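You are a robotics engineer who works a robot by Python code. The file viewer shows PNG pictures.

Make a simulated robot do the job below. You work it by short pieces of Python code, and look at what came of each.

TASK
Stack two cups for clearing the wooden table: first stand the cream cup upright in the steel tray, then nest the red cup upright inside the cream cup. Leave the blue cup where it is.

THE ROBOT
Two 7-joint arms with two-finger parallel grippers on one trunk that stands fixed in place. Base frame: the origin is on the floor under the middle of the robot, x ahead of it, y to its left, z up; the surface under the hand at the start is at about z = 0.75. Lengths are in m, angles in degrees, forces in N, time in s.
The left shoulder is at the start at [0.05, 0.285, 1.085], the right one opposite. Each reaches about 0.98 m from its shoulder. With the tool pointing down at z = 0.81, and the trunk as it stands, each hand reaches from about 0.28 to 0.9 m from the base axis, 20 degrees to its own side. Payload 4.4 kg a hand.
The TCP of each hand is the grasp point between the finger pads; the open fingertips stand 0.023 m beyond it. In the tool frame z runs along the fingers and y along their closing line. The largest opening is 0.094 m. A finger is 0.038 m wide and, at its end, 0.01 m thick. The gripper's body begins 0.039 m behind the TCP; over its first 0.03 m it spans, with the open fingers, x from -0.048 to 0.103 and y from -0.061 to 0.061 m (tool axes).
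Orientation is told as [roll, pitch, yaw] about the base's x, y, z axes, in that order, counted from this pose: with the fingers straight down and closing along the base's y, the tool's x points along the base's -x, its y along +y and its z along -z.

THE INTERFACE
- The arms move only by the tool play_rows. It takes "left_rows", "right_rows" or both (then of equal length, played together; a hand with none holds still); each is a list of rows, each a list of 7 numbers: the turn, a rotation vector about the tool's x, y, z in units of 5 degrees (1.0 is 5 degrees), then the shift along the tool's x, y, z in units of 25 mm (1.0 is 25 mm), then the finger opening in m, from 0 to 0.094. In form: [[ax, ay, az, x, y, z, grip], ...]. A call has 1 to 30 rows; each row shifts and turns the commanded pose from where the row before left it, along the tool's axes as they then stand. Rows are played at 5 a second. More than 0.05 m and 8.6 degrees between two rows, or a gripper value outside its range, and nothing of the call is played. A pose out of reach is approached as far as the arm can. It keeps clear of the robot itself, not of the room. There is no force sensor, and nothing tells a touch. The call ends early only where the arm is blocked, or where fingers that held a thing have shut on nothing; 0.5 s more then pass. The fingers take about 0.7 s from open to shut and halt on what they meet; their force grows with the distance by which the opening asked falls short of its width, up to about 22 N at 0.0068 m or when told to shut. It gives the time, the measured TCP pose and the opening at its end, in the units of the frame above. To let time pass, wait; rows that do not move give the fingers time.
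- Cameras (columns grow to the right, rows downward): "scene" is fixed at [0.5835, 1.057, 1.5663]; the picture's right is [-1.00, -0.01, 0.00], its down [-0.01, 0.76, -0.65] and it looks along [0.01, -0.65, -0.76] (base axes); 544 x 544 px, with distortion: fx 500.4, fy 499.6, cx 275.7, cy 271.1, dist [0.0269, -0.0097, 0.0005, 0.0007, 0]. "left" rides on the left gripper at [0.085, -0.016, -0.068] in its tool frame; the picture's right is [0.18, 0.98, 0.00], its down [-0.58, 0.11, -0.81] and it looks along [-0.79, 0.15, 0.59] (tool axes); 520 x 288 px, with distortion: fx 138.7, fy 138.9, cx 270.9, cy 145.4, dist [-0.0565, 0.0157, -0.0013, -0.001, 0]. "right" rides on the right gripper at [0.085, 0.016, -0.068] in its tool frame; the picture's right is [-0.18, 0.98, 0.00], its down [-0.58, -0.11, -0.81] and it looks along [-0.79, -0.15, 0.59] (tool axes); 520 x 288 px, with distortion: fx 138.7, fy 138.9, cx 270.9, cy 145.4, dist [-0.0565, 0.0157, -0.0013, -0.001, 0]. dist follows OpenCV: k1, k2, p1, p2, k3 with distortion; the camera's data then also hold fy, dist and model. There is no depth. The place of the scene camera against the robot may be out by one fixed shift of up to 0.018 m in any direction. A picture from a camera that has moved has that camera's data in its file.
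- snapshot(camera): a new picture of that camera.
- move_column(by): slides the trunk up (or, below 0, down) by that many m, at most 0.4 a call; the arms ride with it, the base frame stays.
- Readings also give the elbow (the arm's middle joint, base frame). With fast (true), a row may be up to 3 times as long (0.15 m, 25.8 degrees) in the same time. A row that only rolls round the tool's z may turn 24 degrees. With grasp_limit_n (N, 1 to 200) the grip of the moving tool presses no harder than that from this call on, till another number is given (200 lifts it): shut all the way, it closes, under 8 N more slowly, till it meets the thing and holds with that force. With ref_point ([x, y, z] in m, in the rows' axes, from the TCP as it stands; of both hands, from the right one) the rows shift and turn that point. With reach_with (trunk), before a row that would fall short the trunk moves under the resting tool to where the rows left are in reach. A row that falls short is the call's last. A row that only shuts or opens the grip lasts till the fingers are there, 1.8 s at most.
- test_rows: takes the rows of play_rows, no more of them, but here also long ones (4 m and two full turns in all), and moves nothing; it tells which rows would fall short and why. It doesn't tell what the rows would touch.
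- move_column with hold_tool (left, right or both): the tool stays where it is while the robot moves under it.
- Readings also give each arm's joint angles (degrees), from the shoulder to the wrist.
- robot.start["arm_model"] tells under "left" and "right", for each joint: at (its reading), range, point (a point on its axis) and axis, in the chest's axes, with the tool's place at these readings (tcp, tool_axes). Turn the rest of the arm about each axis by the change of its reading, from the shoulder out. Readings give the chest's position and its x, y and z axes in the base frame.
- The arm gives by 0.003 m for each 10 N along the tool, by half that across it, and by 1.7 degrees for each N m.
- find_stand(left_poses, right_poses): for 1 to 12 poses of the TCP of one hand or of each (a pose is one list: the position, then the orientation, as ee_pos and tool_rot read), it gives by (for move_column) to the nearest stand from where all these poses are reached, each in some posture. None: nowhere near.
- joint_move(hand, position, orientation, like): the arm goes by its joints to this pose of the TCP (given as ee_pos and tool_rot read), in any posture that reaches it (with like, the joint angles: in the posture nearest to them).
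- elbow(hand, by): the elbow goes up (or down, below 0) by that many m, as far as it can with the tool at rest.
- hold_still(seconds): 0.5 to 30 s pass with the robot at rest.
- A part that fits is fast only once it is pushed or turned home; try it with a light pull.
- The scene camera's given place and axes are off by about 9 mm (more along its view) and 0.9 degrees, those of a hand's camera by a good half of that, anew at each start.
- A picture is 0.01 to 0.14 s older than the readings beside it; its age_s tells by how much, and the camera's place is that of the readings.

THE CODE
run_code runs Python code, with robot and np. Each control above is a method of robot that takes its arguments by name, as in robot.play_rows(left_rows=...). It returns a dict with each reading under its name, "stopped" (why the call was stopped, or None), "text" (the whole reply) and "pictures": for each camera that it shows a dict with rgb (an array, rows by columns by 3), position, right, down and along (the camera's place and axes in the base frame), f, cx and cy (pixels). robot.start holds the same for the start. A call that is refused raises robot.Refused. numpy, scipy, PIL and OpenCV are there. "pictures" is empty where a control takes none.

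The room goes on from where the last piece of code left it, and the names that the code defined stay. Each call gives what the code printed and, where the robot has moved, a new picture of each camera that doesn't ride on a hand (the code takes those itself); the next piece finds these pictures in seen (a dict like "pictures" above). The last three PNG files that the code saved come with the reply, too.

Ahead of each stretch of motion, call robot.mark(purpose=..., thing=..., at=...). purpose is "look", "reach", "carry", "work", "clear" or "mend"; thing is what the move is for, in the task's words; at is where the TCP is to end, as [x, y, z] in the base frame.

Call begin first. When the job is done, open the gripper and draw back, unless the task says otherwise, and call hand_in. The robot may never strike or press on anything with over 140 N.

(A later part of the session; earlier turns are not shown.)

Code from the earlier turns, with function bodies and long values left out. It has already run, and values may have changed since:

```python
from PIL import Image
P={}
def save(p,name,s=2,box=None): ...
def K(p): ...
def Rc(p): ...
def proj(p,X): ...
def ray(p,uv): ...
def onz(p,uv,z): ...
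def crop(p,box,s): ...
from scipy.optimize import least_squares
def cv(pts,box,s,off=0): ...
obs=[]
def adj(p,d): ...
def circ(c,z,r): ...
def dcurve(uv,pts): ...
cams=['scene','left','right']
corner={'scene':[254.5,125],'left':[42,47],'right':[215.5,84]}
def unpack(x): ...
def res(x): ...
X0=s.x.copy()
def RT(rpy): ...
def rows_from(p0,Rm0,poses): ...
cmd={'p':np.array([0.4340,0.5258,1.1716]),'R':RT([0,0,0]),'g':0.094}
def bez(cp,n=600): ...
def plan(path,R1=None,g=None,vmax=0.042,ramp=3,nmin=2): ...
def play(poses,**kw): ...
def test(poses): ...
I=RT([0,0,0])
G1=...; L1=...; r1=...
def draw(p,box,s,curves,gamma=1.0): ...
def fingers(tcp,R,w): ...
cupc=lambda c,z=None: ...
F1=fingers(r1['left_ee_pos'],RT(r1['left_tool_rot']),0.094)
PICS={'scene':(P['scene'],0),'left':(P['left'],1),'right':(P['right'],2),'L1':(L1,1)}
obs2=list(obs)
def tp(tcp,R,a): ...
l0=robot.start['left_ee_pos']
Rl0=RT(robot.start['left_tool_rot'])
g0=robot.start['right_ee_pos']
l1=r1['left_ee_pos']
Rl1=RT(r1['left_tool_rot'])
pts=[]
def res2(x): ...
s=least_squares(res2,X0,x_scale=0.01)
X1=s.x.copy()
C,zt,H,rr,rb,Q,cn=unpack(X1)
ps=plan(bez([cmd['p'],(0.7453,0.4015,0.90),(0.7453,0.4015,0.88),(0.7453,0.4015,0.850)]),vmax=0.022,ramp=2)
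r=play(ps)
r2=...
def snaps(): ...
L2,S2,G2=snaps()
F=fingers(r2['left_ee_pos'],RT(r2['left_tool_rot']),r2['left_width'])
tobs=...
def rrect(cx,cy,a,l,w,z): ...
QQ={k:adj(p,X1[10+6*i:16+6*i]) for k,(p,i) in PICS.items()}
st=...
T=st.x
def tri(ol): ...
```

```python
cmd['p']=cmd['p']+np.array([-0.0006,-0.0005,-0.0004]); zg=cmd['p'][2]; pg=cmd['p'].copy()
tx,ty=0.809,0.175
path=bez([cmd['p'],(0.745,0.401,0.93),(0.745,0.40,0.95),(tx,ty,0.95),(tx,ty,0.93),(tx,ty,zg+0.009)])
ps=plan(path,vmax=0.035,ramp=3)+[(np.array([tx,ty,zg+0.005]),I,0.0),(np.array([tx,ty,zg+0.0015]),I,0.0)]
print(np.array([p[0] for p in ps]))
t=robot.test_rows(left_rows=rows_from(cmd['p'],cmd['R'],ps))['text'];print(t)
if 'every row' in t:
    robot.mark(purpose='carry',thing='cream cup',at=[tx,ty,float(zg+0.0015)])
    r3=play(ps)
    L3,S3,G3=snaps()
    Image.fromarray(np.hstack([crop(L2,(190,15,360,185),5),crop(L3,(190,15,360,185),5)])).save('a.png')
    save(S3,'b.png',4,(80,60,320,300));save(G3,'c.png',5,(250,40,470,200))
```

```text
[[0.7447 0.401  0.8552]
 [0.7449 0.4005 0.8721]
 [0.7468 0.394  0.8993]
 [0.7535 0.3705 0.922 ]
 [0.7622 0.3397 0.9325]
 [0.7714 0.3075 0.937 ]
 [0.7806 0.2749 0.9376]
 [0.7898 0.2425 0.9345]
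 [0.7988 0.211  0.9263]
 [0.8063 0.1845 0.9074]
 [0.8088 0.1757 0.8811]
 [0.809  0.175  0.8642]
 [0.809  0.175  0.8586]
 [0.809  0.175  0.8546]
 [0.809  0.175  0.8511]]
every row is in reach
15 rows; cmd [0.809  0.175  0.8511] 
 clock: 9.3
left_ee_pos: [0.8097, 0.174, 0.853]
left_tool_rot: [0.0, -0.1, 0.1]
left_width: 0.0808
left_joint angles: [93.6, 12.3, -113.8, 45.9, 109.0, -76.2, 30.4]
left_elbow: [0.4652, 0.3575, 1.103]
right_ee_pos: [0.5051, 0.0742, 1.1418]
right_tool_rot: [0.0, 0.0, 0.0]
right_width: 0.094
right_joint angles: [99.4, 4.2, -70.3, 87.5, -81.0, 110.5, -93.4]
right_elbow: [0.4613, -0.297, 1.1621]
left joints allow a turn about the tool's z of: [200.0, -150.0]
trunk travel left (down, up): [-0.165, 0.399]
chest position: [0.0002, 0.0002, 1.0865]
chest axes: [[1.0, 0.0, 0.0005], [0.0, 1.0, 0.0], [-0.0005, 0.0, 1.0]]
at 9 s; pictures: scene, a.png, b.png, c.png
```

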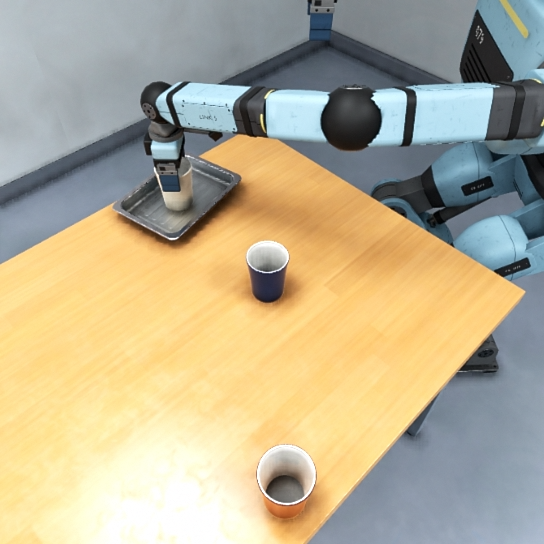

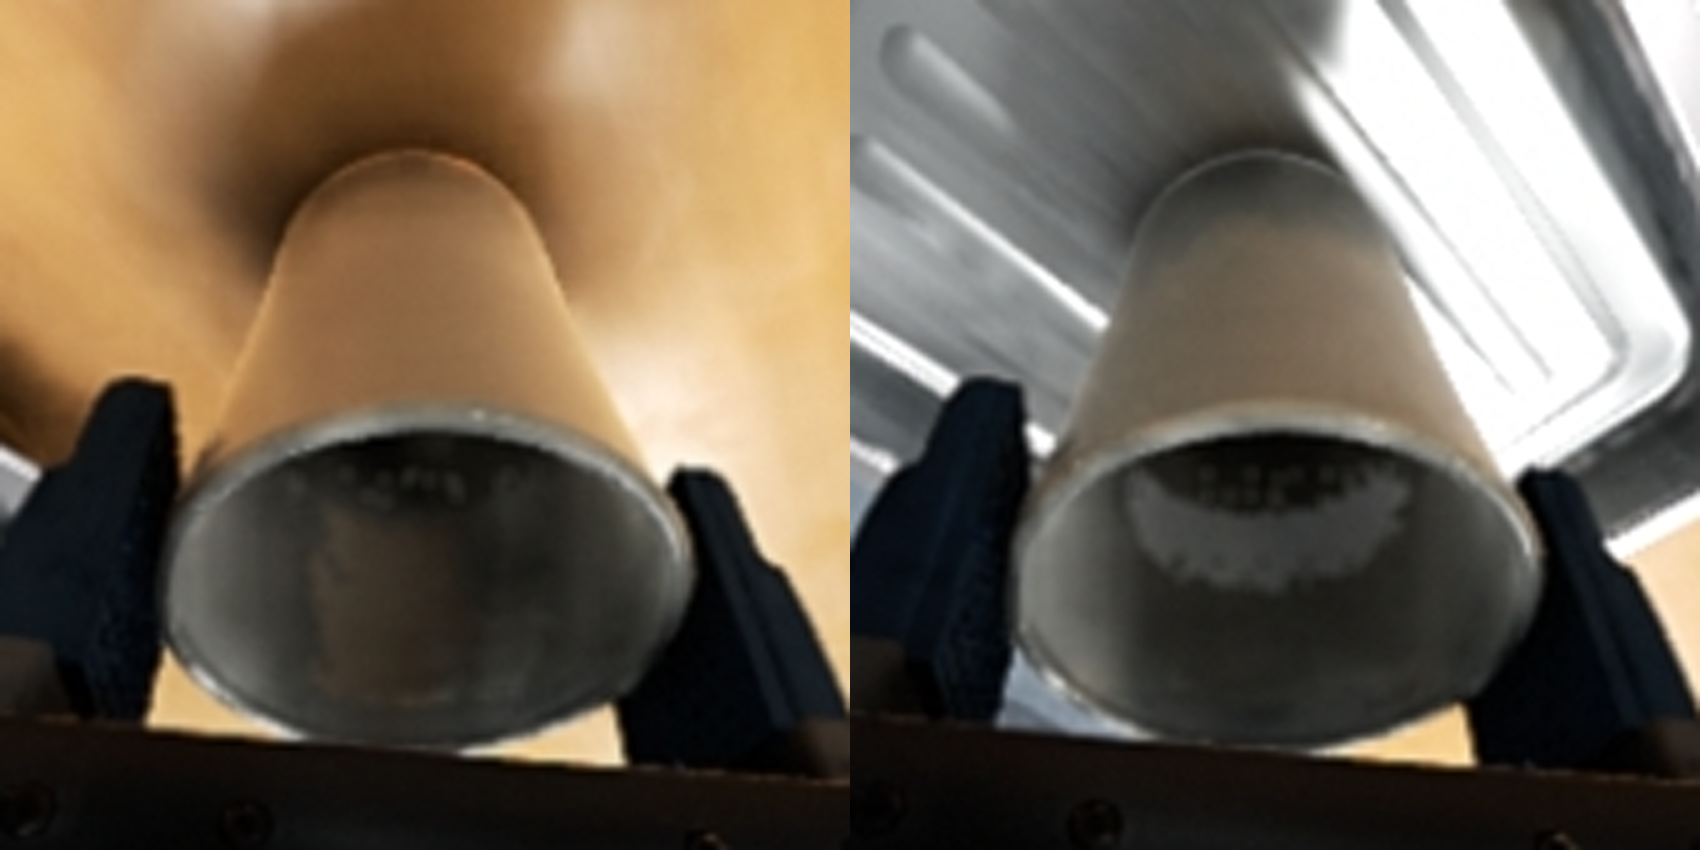

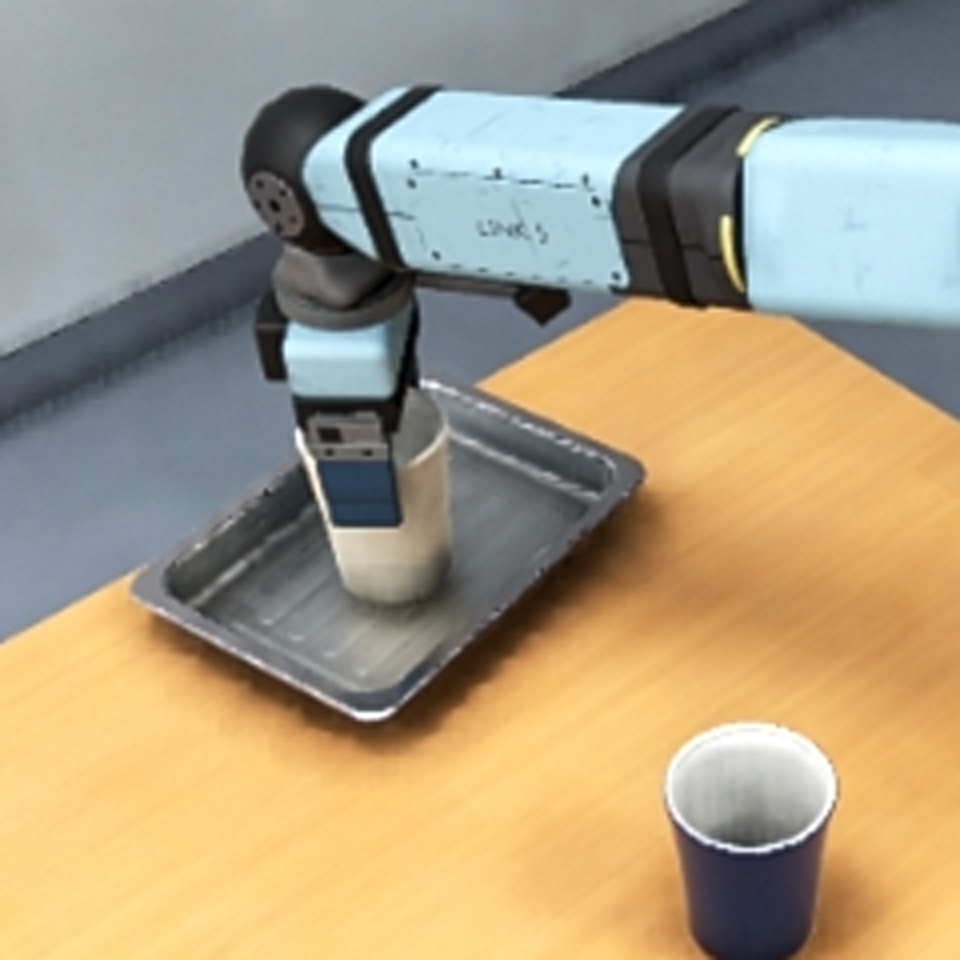

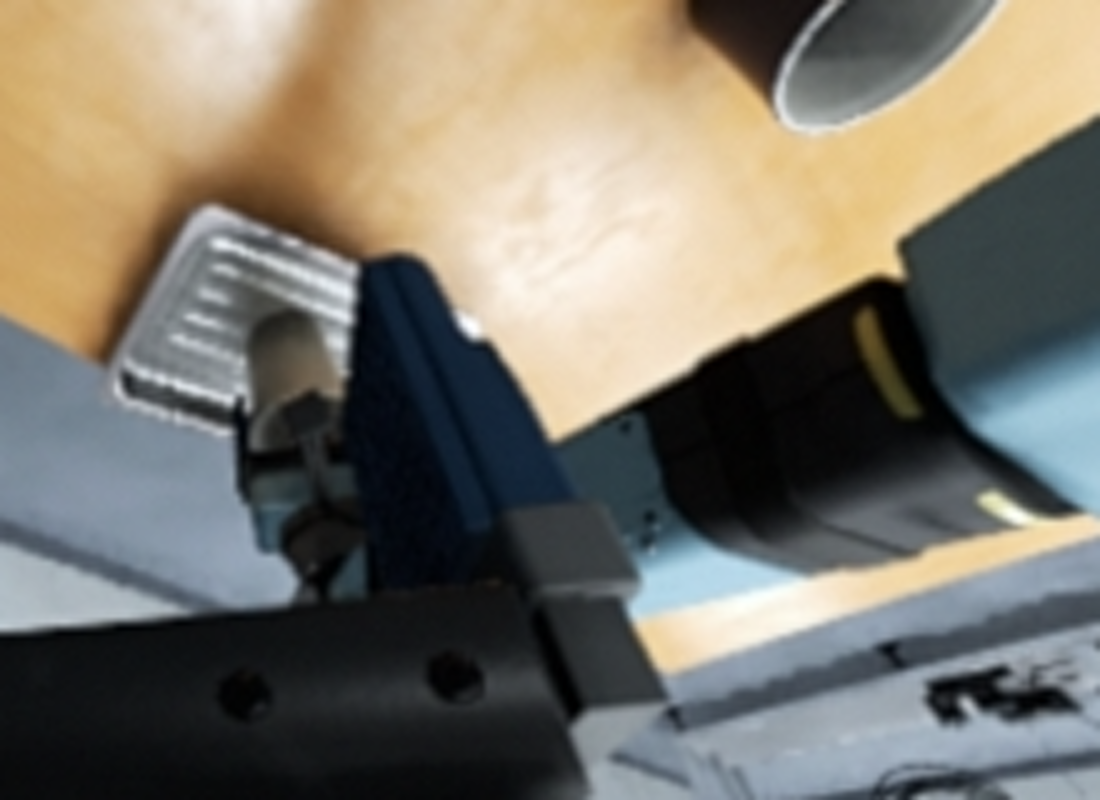

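```python
robot.mark(purpose='clear',thing='cream cup',at=[float(v) for v in cmd['p']])
r4=play([(cmd['p'],I,0.094)])
L4=robot.snapshot(camera='left')['pictures']['left']
rx,ry=C['red']
path=bez([cmd['p'],(tx,ty,0.93),(tx,ty,0.97),(tx,ty+0.01,1.0),(rx+0.02,ry-0.06,0.99),(rx,ry,0.98),(rx,ry,0.91)])
ps=plan(path,vmax=0.047,ramp=3)
print(np.array([p[0] for p in ps]))
t=robot.test_rows(left_rows=rows_from(cmd['p'],cmd['R'],ps))['text'];print(t)
if 'every row' in t and r4['left_width']>0.092:
    robot.mark(purpose='reach',thing='red cup',at=[float(rx),float(ry),0.851])
    r5=play(ps)
    L5,S5,G5=snaps()
    Image.fromarray(np.hstack([crop(L3,(190,15,360,185),5),crop(L4,(190,15,360,185),5)])).save('a.png')
    Image.fromarray(draw(adj(L5,X1[16:22]),(170,15,380,185),7,cupc(C['red']),0.8)).save('b.png')
    Image.fromarray(np.hstack([draw(adj(S5,X1[10:16]),(135,135,225,225),9,cupc((tx,ty),zt+0.003)),draw(adj(G5,X1[22:28]),(270,70,360,160),9,cupc((tx,ty),zt+0.003))])).save('c.png')
```

```text
1 rows; cmd [0.809  0.175  0.8511] 
 clock: 10.1
left_ee_pos: [0.8093, 0.175, 0.8512]
left_tool_rot: [0.0, -0.1, 0.1]
left_width: 0.0943
left_joint angles: [93.5, 12.3, -113.9, 45.9, 109.0, -76.1, 30.5]
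left_elbow: [0.464, 0.3566, 1.1029]
right_ee_pos: [0.5054, 0.0741, 1.1417]
right_tool_rot: [0.0, 0.0, 0.0]
right_width: 0.094
right_joint angles: [99.4, 4.2, -70.3, 87.5, -80.9, 110.5, -93.4]
right_elbow: [0.4613, -0.297, 1.1621]
left joints allow a turn about the tool's z of: [200.0, -150.0]
trunk travel left (down, up): [-0.165, 0.399]
chest position: [0.0004, 0.0002, 1.0863]
chest axes: [[1.0, 0.0, 0.0002], [0.0, 1.0, 0.0001], [-0.0002, -0.0001, 1.0]]
[[0.809  0.175  0.8585]
 [0.8089 0.1752 0.8808]
 [0.8069 0.1812 0.917 ]
 [0.7959 0.211  0.9468]
 [0.7812 0.2505 0.9609]
 [0.7658 0.2914 0.969 ]
 [0.7502 0.3327 0.9741]
 [0.7345 0.3742 0.9776]
 [0.7187 0.4157 0.9798]
 [0.7029 0.4573 0.9811]
 [0.6871 0.4989 0.9816]
 [0.6713 0.5405 0.9814]
 [0.6555 0.5821 0.9804]
 [0.6398 0.6236 0.9786]
 [0.624  0.6651 0.9759]
 [0.6083 0.7065 0.9718]
 [0.5927 0.7478 0.9657]
 [0.5775 0.7882 0.9553]
 [0.5663 0.8182 0.9374]
 [0.5633 0.8265 0.9174]
 [0.5632 0.8269 0.91  ]]
every row is in reach
21 rows; cmd [0.5632 0.8269 0.91  ] 
 clock: 14.7
left_ee_pos: [0.5635, 0.8263, 0.9107]
left_tool_rot: [0.0, -0.1, 0.1]
left_width: 0.0943
left_joint angles: [108.6, 71.5, -121.4, 54.7, 102.8, -82.3, -19.3]
left_elbow: [0.1928, 0.6814, 1.1205]
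right_ee_pos: [0.5055, 0.0742, 1.1416]
right_tool_rot: [0.0, 0.0, 0.0]
right_width: 0.094
right_joint angles: [99.5, 4.2, -70.2, 87.4, -80.8, 110.6, -93.5]
right_elbow: [0.4634, -0.2971, 1.1591]
left joints allow a turn about the tool's z of: [150.0, -190.0]
trunk travel left (down, up): [-0.165, 0.399]
chest position: [0.001, 0.0001, 1.0841]
chest axes: [[1.0, 0.0001, 0.0], [-0.0001, 1.0, 0.0001], [0.0, -0.0001, 1.0]]
at 15 s; pictures: scene, a.png, b.png, c.png
```

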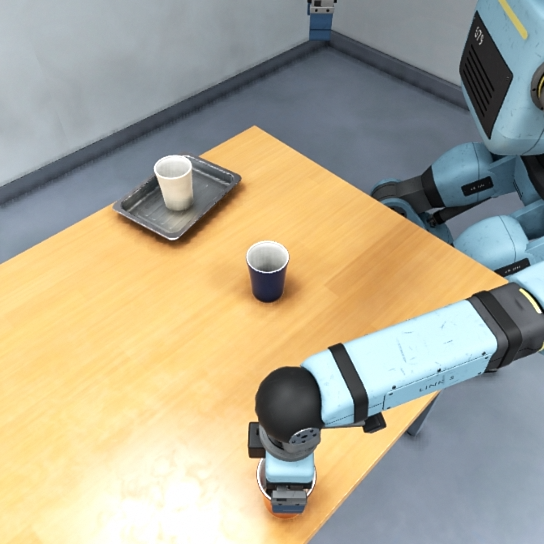

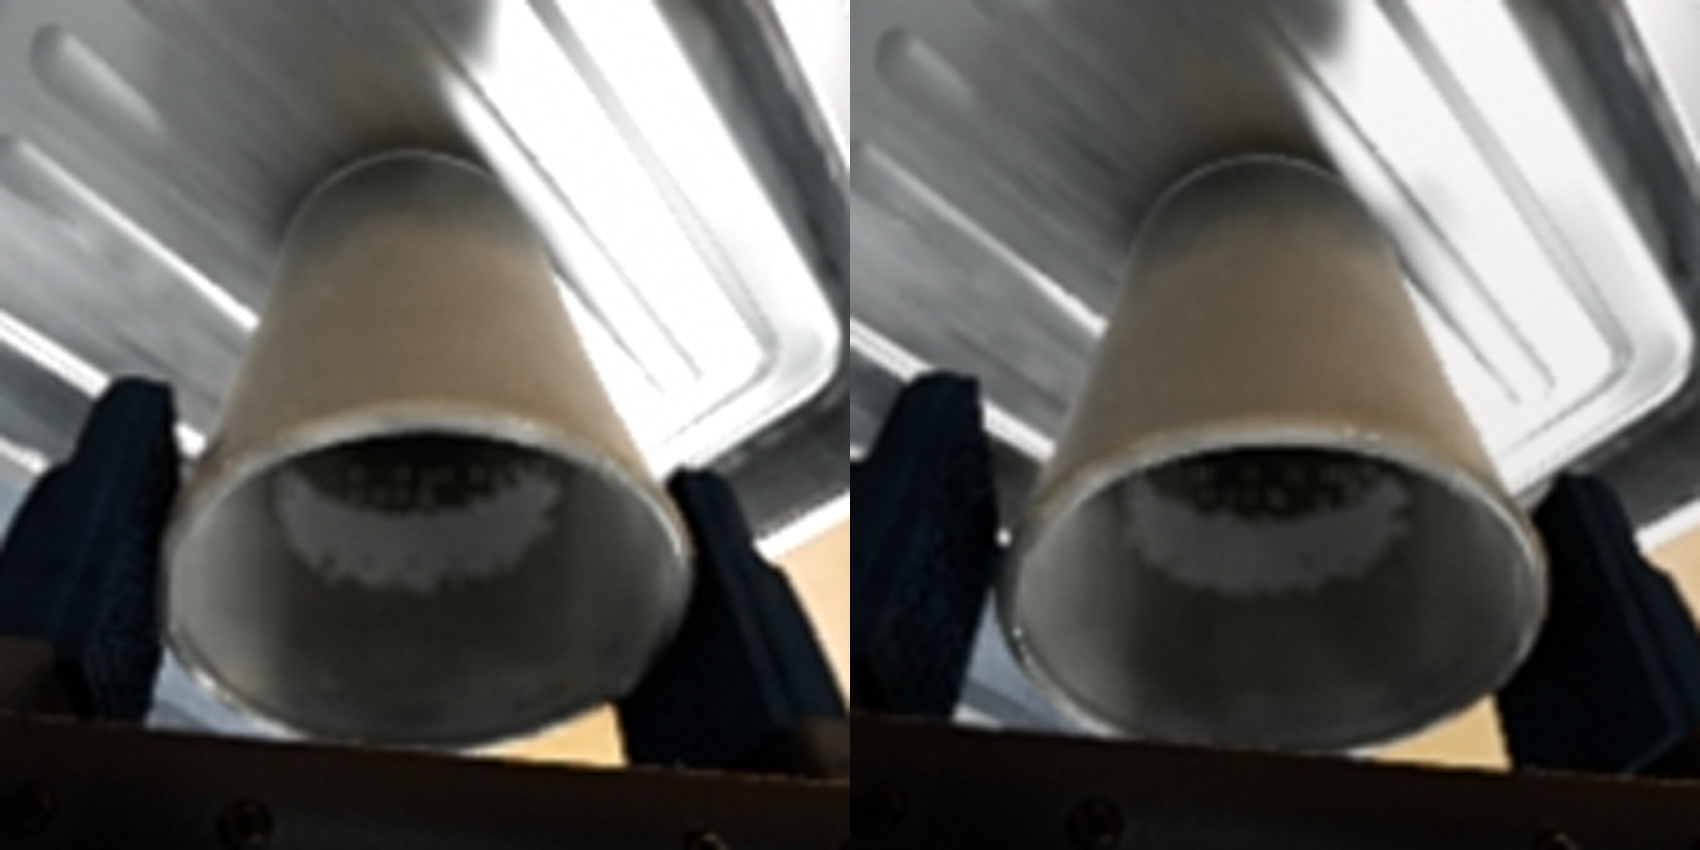

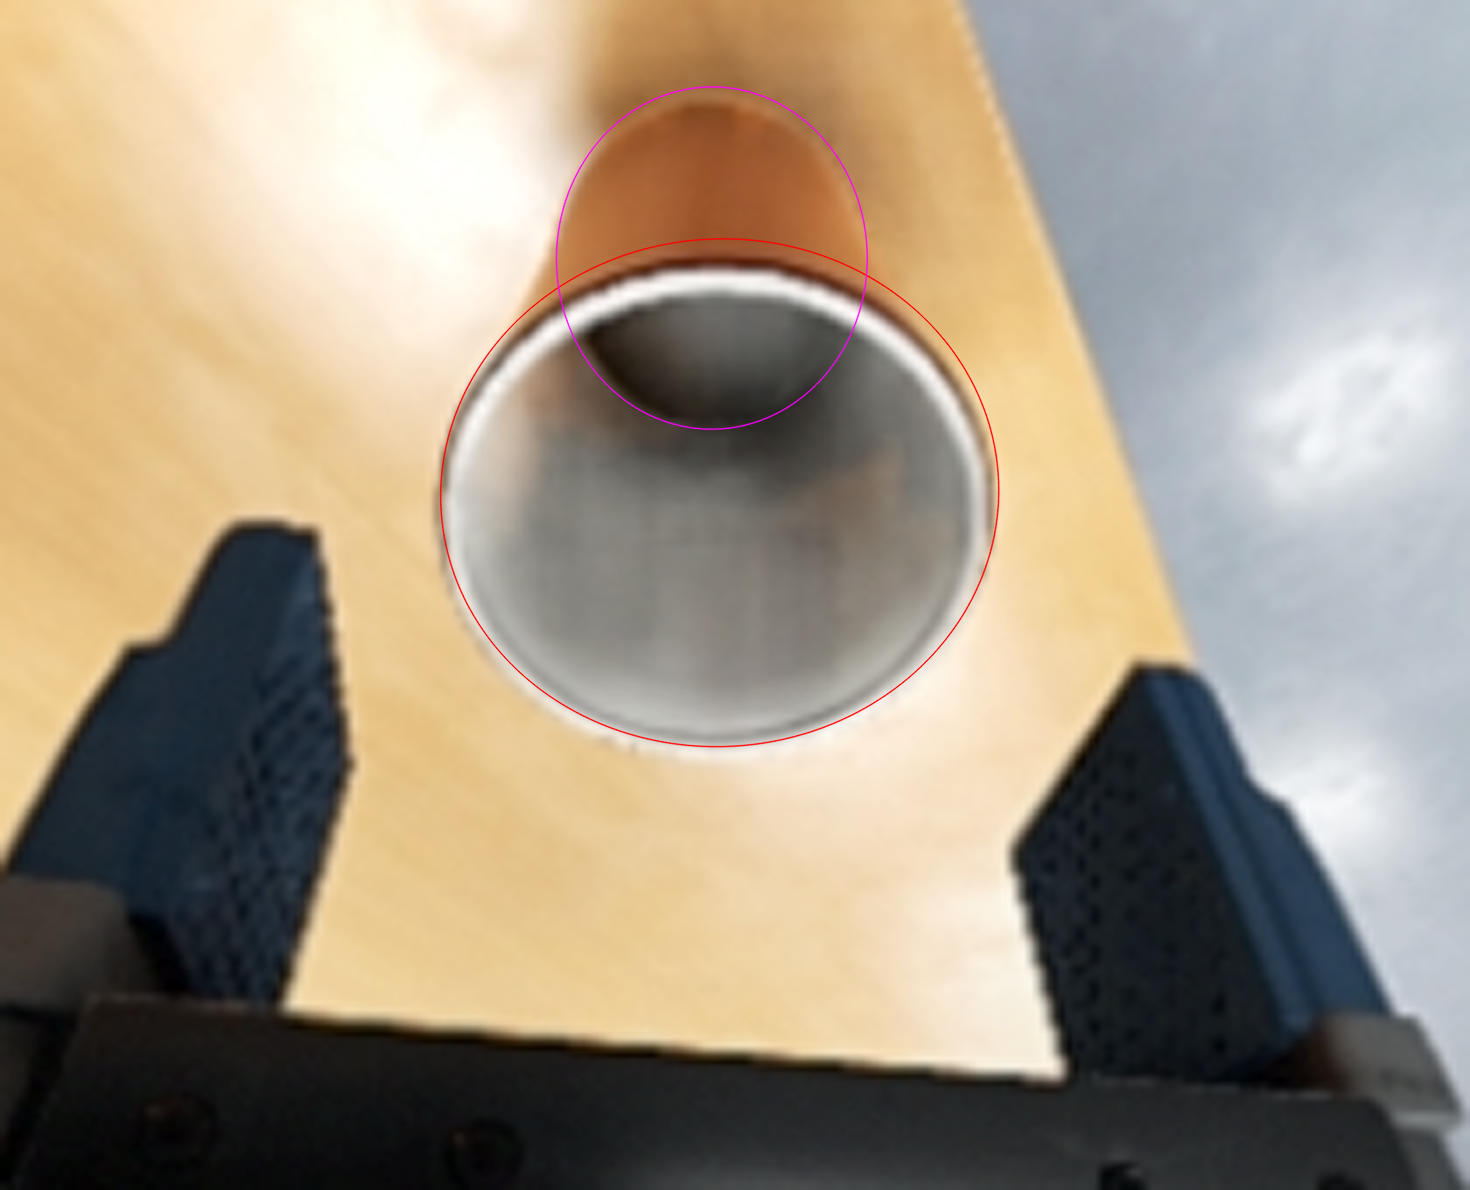

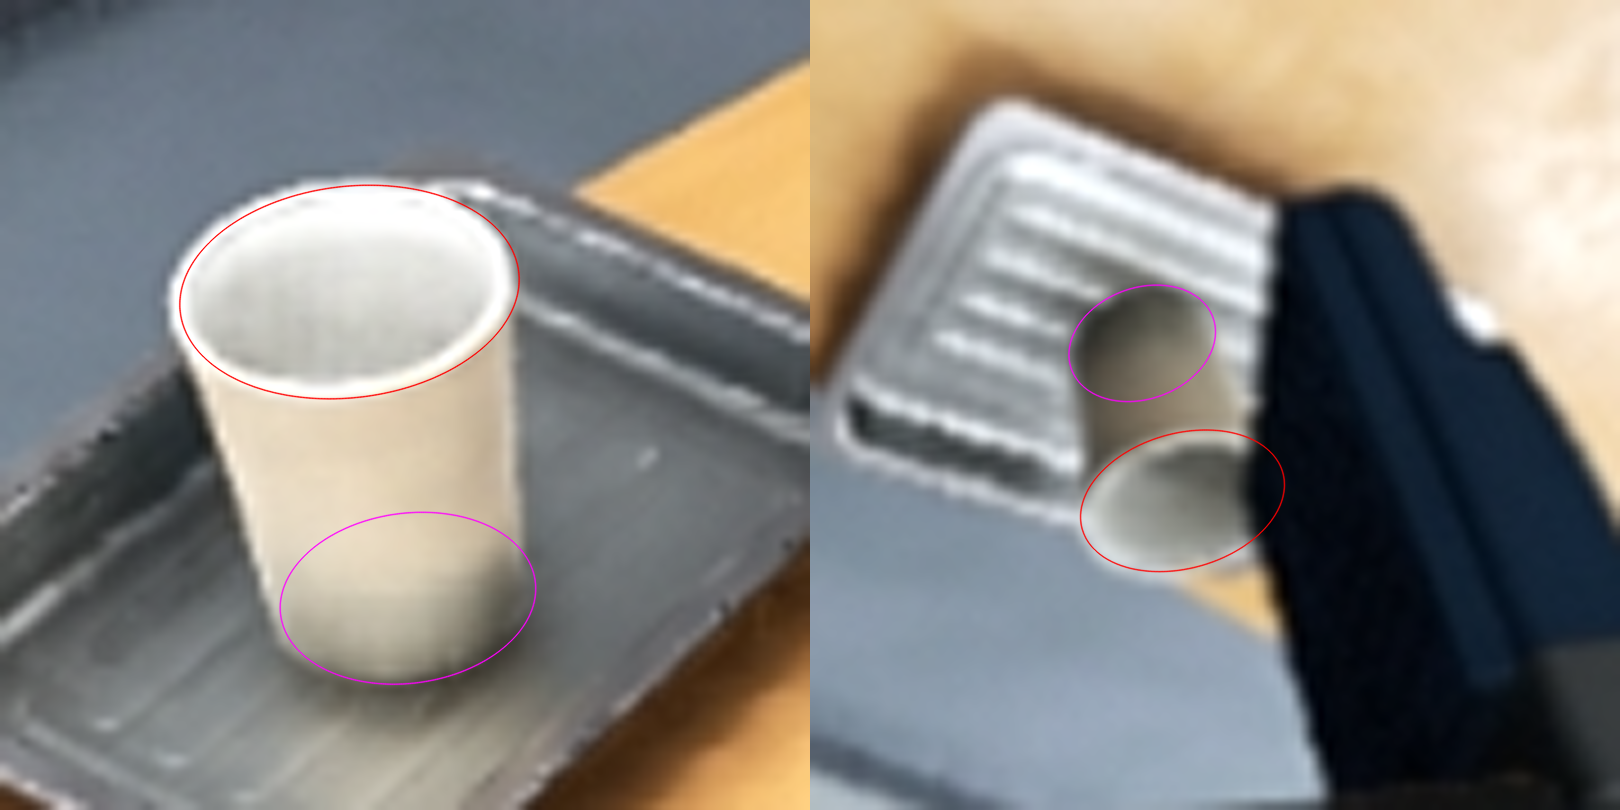

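```python
offL=L1['position']-np.array(l1)
def lcam(p,tcp):
    q=dict(p);q['position']=np.array(tcp)+offL
    for k in('right','down','along'): q[k]=L1[k]
    return adj(q,X1[16:22])
q5=lcam(L5,cmd['p'])
pp=cv([(438,510),(718,260),(993,510),(715,757),(520,331),(915,333),(905,690),(525,688)],(170,15),7)
sr=least_squares(lambda x:np.r_[dcurve(proj(q5,circ(x[:2],x[2],0.041)),pp)/0.4,(x[2]-0.853)/0.001],[rx,ry,0.853],x_scale=0.01);print(sr.x,sr.fun.round(1))
gx,gy=sr.x[:2]
assert np.hypot(gx-rx,gy-ry)<0.004
robot.mark(purpose='reach',thing='red cup',at=[float(gx),float(gy),0.853])
r=play(plan(bez([cmd['p'],(gx,gy,0.90),(gx,gy,0.88),(gx,gy,0.853)]),vmax=0.022,ramp=2))
if r['stopped'] is None:
    r6=play([(cmd['p'],I,0.0)],grasp_limit_n=15)
L6,S6,G6=snaps()
q6=lcam(L6,cmd['p'])
Image.fromarray(draw(q6,(190,30,360,180),8,[(circ((gx,gy),0.853,0.041),(0,255,0))],0.8)).save('a.png')
save(S6,'b.png',5,(220,400,360,544))
```

```text
[0.5634 0.8265 0.8523] [ 0.  -0.6 -0.1 -0.2  0.5 -0.1  0.3 -0.9 -0.7]
5 rows; cmd [0.5634 0.8265 0.853 ] 
 clock: 16.2
left_ee_pos: [0.5625, 0.828, 0.8529]
left_tool_rot: [0.0, -0.1, 0.1]
left_width: 0.0943
left_joint angles: [102.0, 70.6, -122.1, 53.7, 105.9, -75.9, -20.0]
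left_elbow: [0.2056, 0.676, 1.108]
right_ee_pos: [0.5055, 0.0743, 1.1415]
right_tool_rot: [0.0, 0.0, 0.0]
right_width: 0.094
right_joint angles: [99.4, 4.2, -70.3, 87.5, -80.9, 110.5, -93.4]
right_elbow: [0.4613, -0.2946, 1.1623]
left joints allow a turn about the tool's z of: [150.0, -190.0]
trunk travel left (down, up): [-0.165, 0.399]
chest position: [-0.0004, 0.0005, 1.0849]
chest axes: [[1.0, 0.0, 0.0], [0.0, 1.0, -0.0001], [0.0, 0.0001, 1.0]]
1 rows; cmd [0.5634 0.8265 0.853 ] 
 clock: 17.1
left_ee_pos: [0.5625, 0.8277, 0.8529]
left_tool_rot: [0.0, -0.1, 0.1]
left_width: 0.0803
left_joint angles: [102.0, 70.6, -122.1, 53.7, 105.9, -75.9, -20.0]
left_elbow: [0.2031, 0.6769, 1.1041]
right_ee_pos: [0.5055, 0.0742, 1.1416]
right_tool_rot: [0.0, 0.0, 0.0]
right_width: 0.094
right_joint angles: [99.4, 4.2, -70.3, 87.5, -80.9, 110.5, -93.4]
right_elbow: [0.4613, -0.2946, 1.1623]
left joints allow a turn about the tool's z of: [150.0, -190.0]
trunk travel left (down, up): [-0.165, 0.399]
chest position: [-0.0004, 0.0004, 1.0849]
chest axes: [[1.0, 0.0, 0.0], [0.0, 1.0, 0.0], [0.0, 0.0, 1.0]]
at 17 s; pictures: scene, a.png, b.png
```

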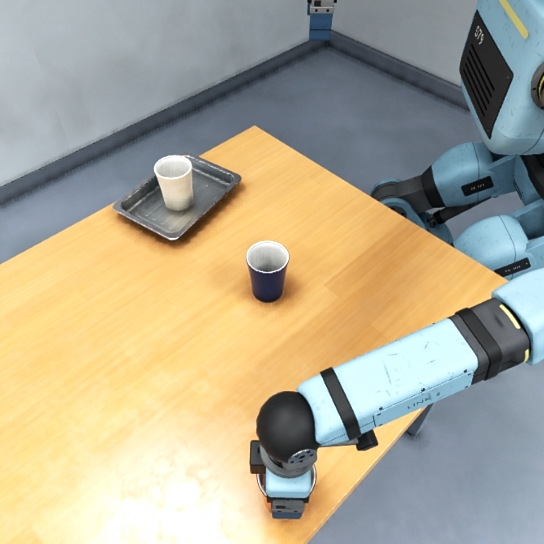

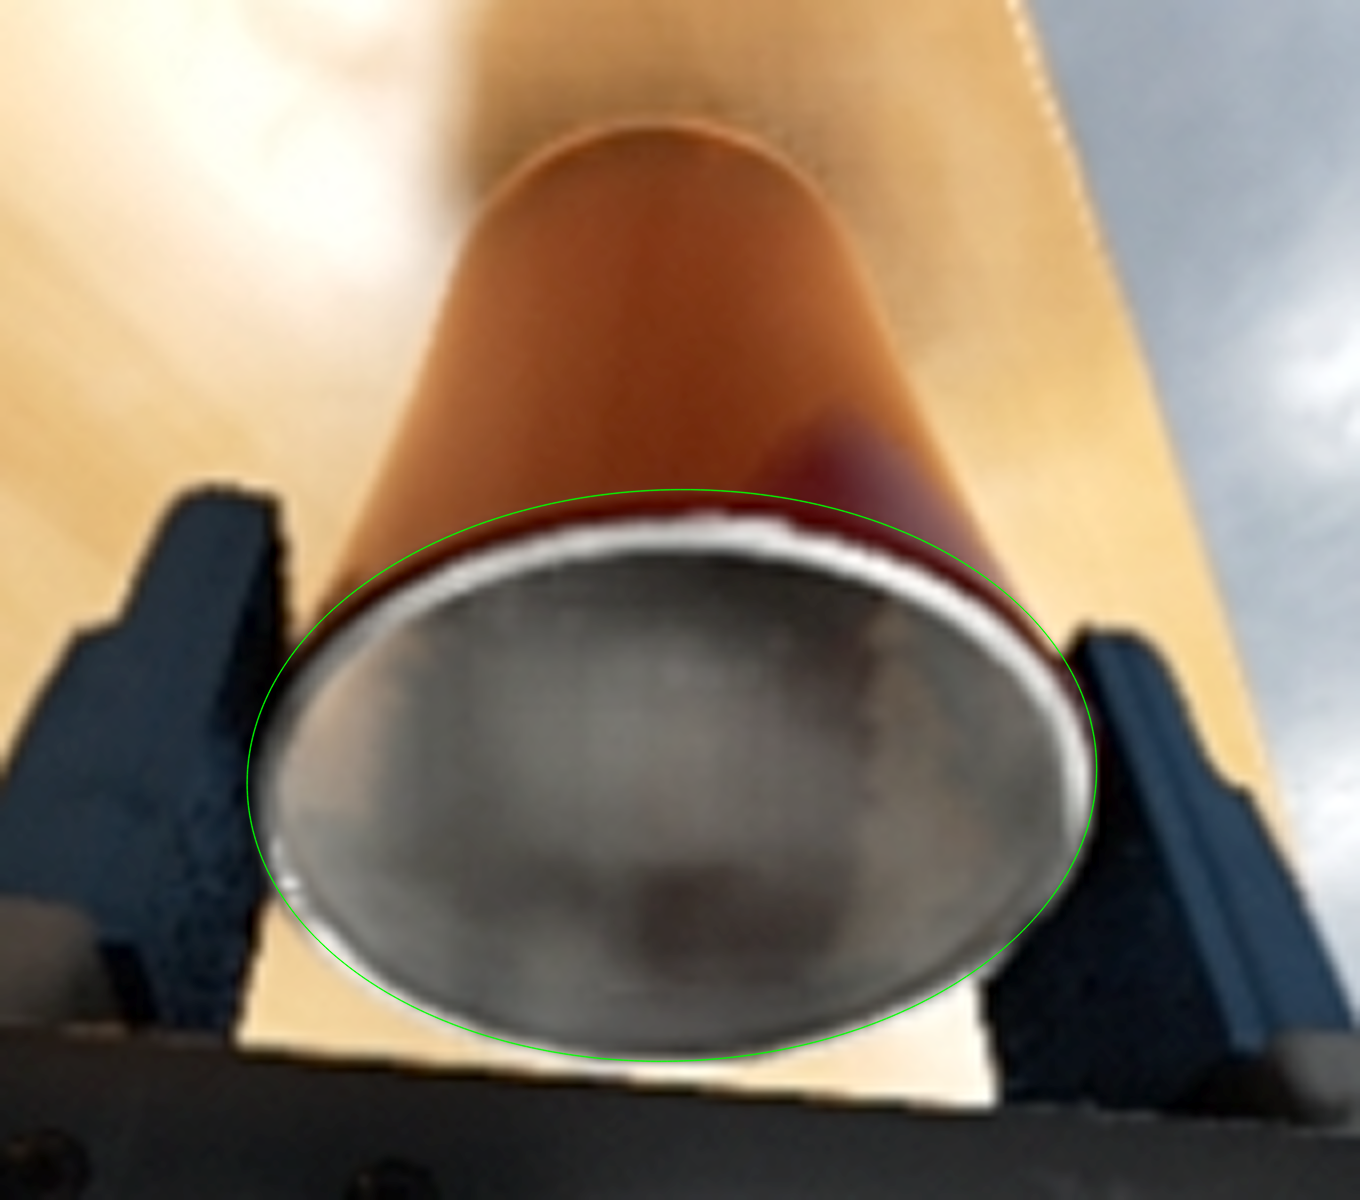

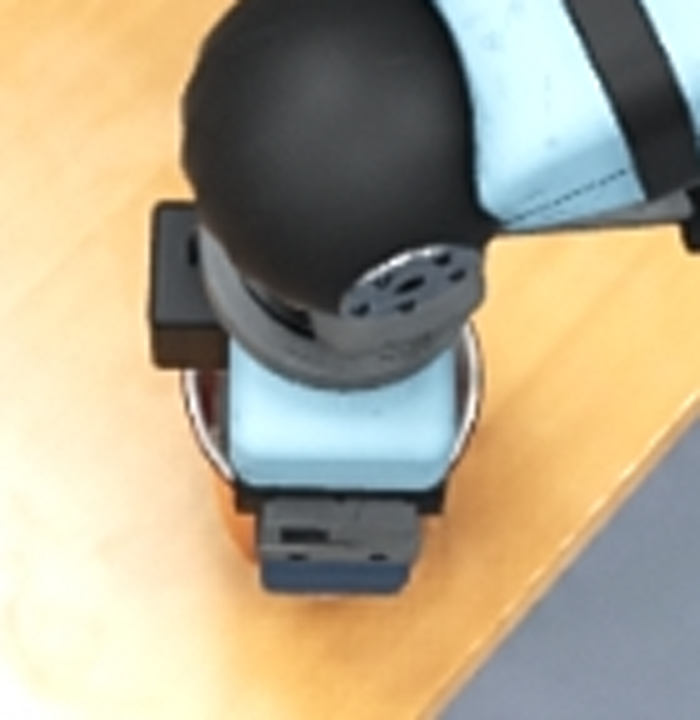

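```python
path=bez([cmd['p'],(gx,gy,0.96),(gx+0.01,gy-0.03,1.02),(0.72,0.42,1.02),(tx,ty+0.005,1.02),(tx,ty,1.015),(tx,ty,0.974)])
ps=plan(path,vmax=0.043,ramp=3.5)
print(np.array([p[0] for p in ps]))
t=robot.test_rows(left_rows=rows_from(cmd['p'],cmd['R'],ps))['text'];print(t)
if 'every row' in t:
    robot.mark(purpose='carry',thing='red cup',at=[tx,ty,0.895])
    r7=play(ps)
    L7,S7,G7=snaps()
    Image.fromarray(np.hstack([crop(L6,(190,15,360,185),5),crop(L7,(190,15,360,185),5)])).save('a.png')
    cc=cupc((tx,ty),zt+0.003)+cupc((tx,ty),zt+cmd['p'][2]-0.853)
    Image.fromarray(np.hstack([draw(adj(S7,X1[10:16]),(125,95,225,225),8,cc),draw(adj(G7,X1[22:28]),(260,65,360,195),8,cc)])).save('b.png')
```

```text
[[0.5634 0.8265 0.8591]
 [0.5638 0.8255 0.8772]
 [0.5664 0.8184 0.9065]
 [0.5756 0.7938 0.9393]
 [0.5887 0.7596 0.9606]
 [0.6029 0.7222 0.9748]
 [0.6176 0.6837 0.985 ]
 [0.6325 0.6446 0.9926]
 [0.6475 0.6053 0.9986]
 [0.6625 0.5659 1.0032]
 [0.6776 0.5263 1.0068]
 [0.6926 0.4867 1.0096]
 [0.7077 0.447  1.0117]
 [0.7227 0.4073 1.0131]
 [0.7377 0.3676 1.0139]
 [0.7527 0.3278 1.014 ]
 [0.7676 0.2881 1.0133]
 [0.7824 0.2483 1.0112]
 [0.797  0.2087 1.0063]
 [0.8066 0.1821 0.996 ]
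 [0.809  0.1751 0.9801]
 [0.809  0.175  0.974 ]]
every row is in reach
22 rows; cmd [0.809 0.175 0.974] 
 clock: 22.0
left_ee_pos: [0.8099, 0.1749, 0.974]
left_tool_rot: [0.0, -0.1, 0.1]
left_width: 0.0803
left_joint angles: [102.3, 12.8, -112.4, 46.4, 112.3, -84.6, 30.2]
left_elbow: [0.4544, 0.3594, 1.1661]
right_ee_pos: [0.5056, 0.0743, 1.1416]
right_tool_rot: [0.0, 0.0, 0.0]
right_width: 0.094
right_joint angles: [99.4, 4.2, -70.3, 87.4, -80.9, 110.5, -93.4]
right_elbow: [0.4613, -0.2946, 1.1623]
left joints allow a turn about the tool's z of: [200.0, -150.0]
trunk travel left (down, up): [-0.165, 0.399]
chest position: [-0.0003, 0.0005, 1.0845]
chest axes: [[1.0, -0.0001, -0.0001], [0.0001, 1.0, -0.0001], [0.0001, 0.0001, 1.0]]
at 22 s; pictures: scene, a.png, b.png
```

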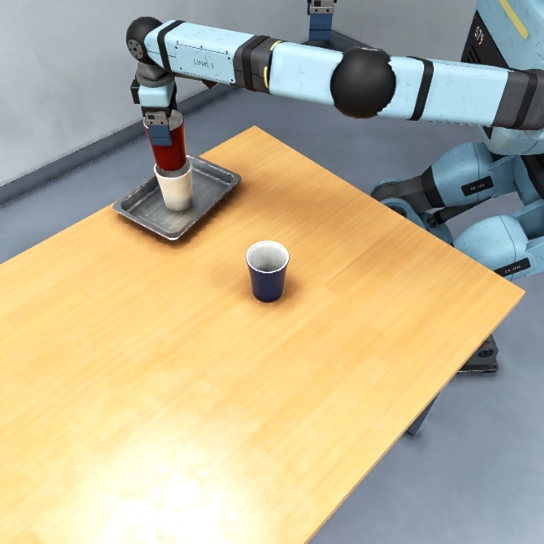

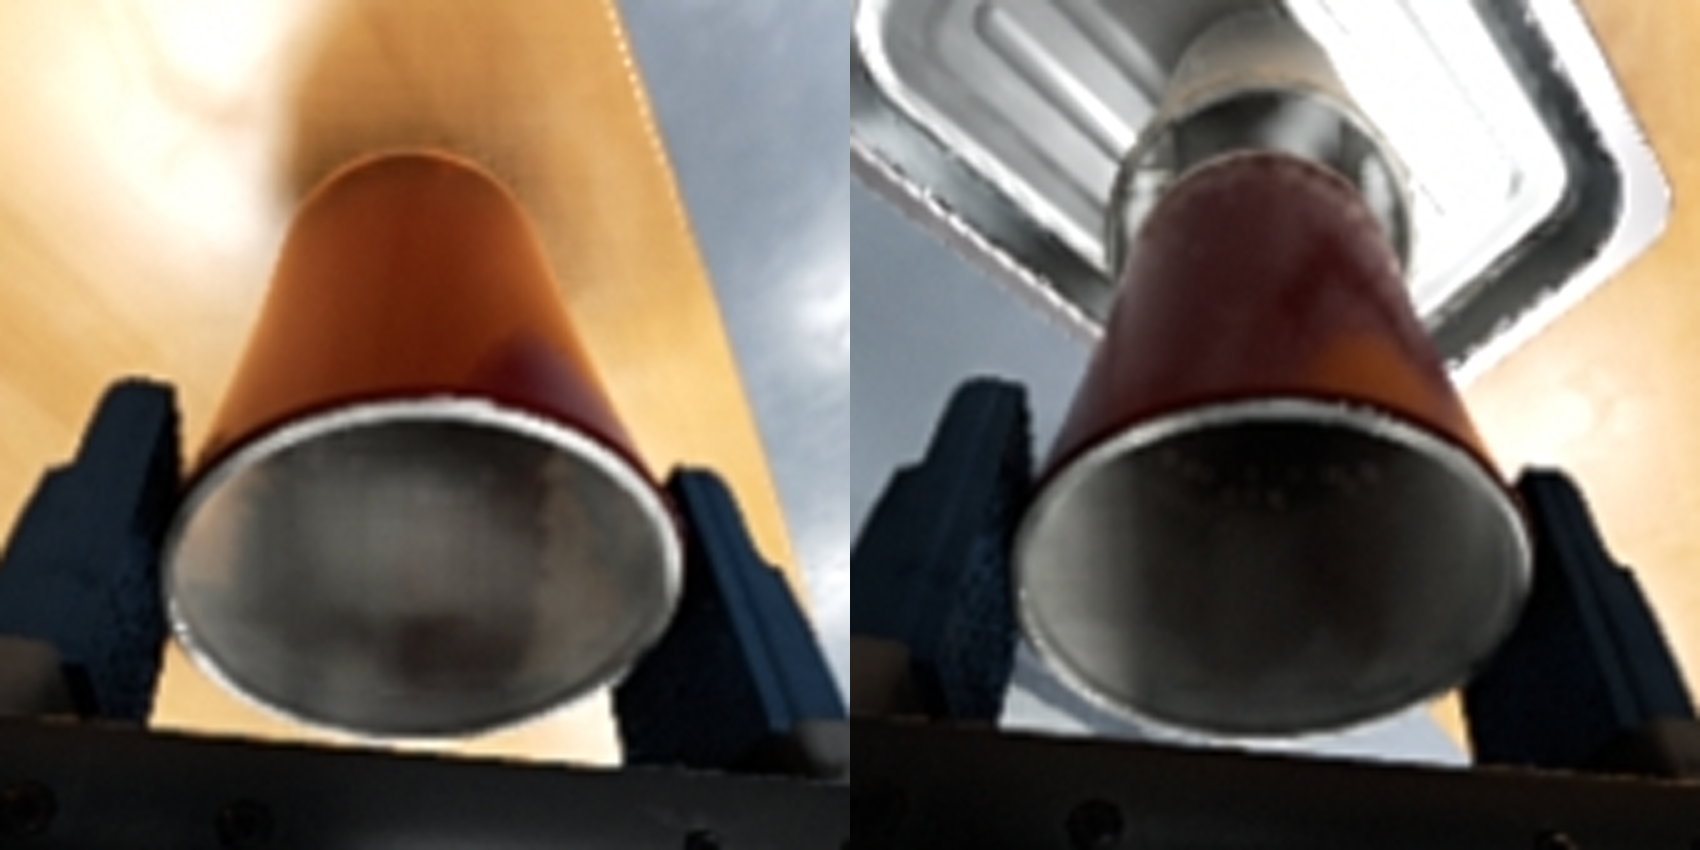

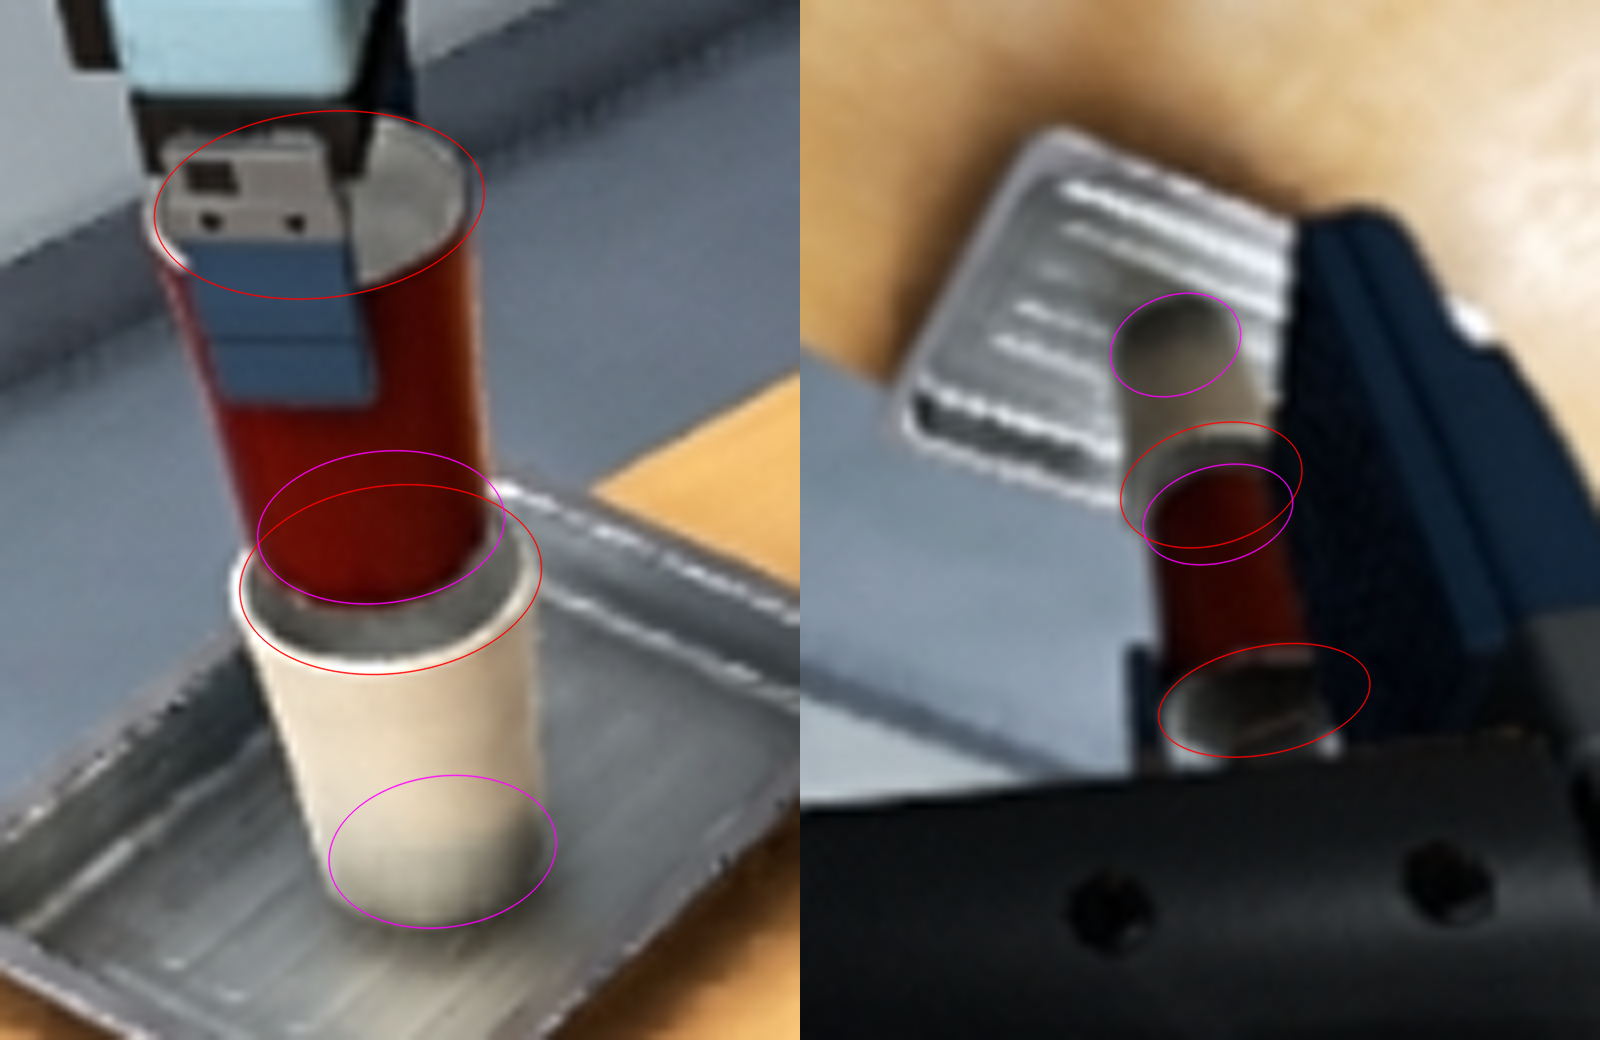

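```python
def prof(q,c,uv):
    d=ray(q,uv);o=q['position'];t=((np.array(c)-o[:2])@d[:,:2].T)/(d[:,:2]**2).sum(1);X=o+d*t[:,None]
    return np.c_[X[:,2],np.linalg.norm(X[:,:2]-c,axis=1)]
print(prof(q6,(gx,gy),cv([(468,238),(440,318),(410,402),(373,495),(330,595),(840,225),(880,310),(920,395),(970,492),(1022,595)],(190,30),8)))
cs=[(circ((gx+0.0008,gy),0.8535,r),(0,255,0)) for r in (0.0405,0.0375)]
Image.fromarray(draw(q6,(210,35,340,175),9,cs,0.8)).save('a.png')
im=S7['rgb'].astype(float)
for v in range(128,172,4):
    row=im[v,138:192];print(v,''.join('#' if (p[0]>1.6*p[1]) else '.' for p in row))
Image.fromarray(draw(QQ['scene'],(250,438,325,525),12,[(circ(C['red'],0.853,r),(0,255,0)) for r in (0.0405,0.0375)]+[(circ(C['red'],0.758,0.029),(0,0,255))])).save('b.png')
```

```text
[[0.7337 0.0316]
 [0.7631 0.0331]
 [0.788  0.0344]
 [0.8107 0.036 ]
 [0.8307 0.0377]
 [0.7344 0.0317]
 [0.7668 0.0338]
 [0.7923 0.0354]
 [0.816  0.0374]
 [0.8358 0.039 ]]
128 ......................................#######.........
132 .........##.....................##############........
136 .................................#############........
140 ..................................############........
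144 ..................................############........
148 ..............#################################.......
152 ................###############################.......
156 .................##############################.......
160 ..................##############################......
164 ...................###########################........
168 ......................####################............
at 22 s; pictures: a.png, b.png
```

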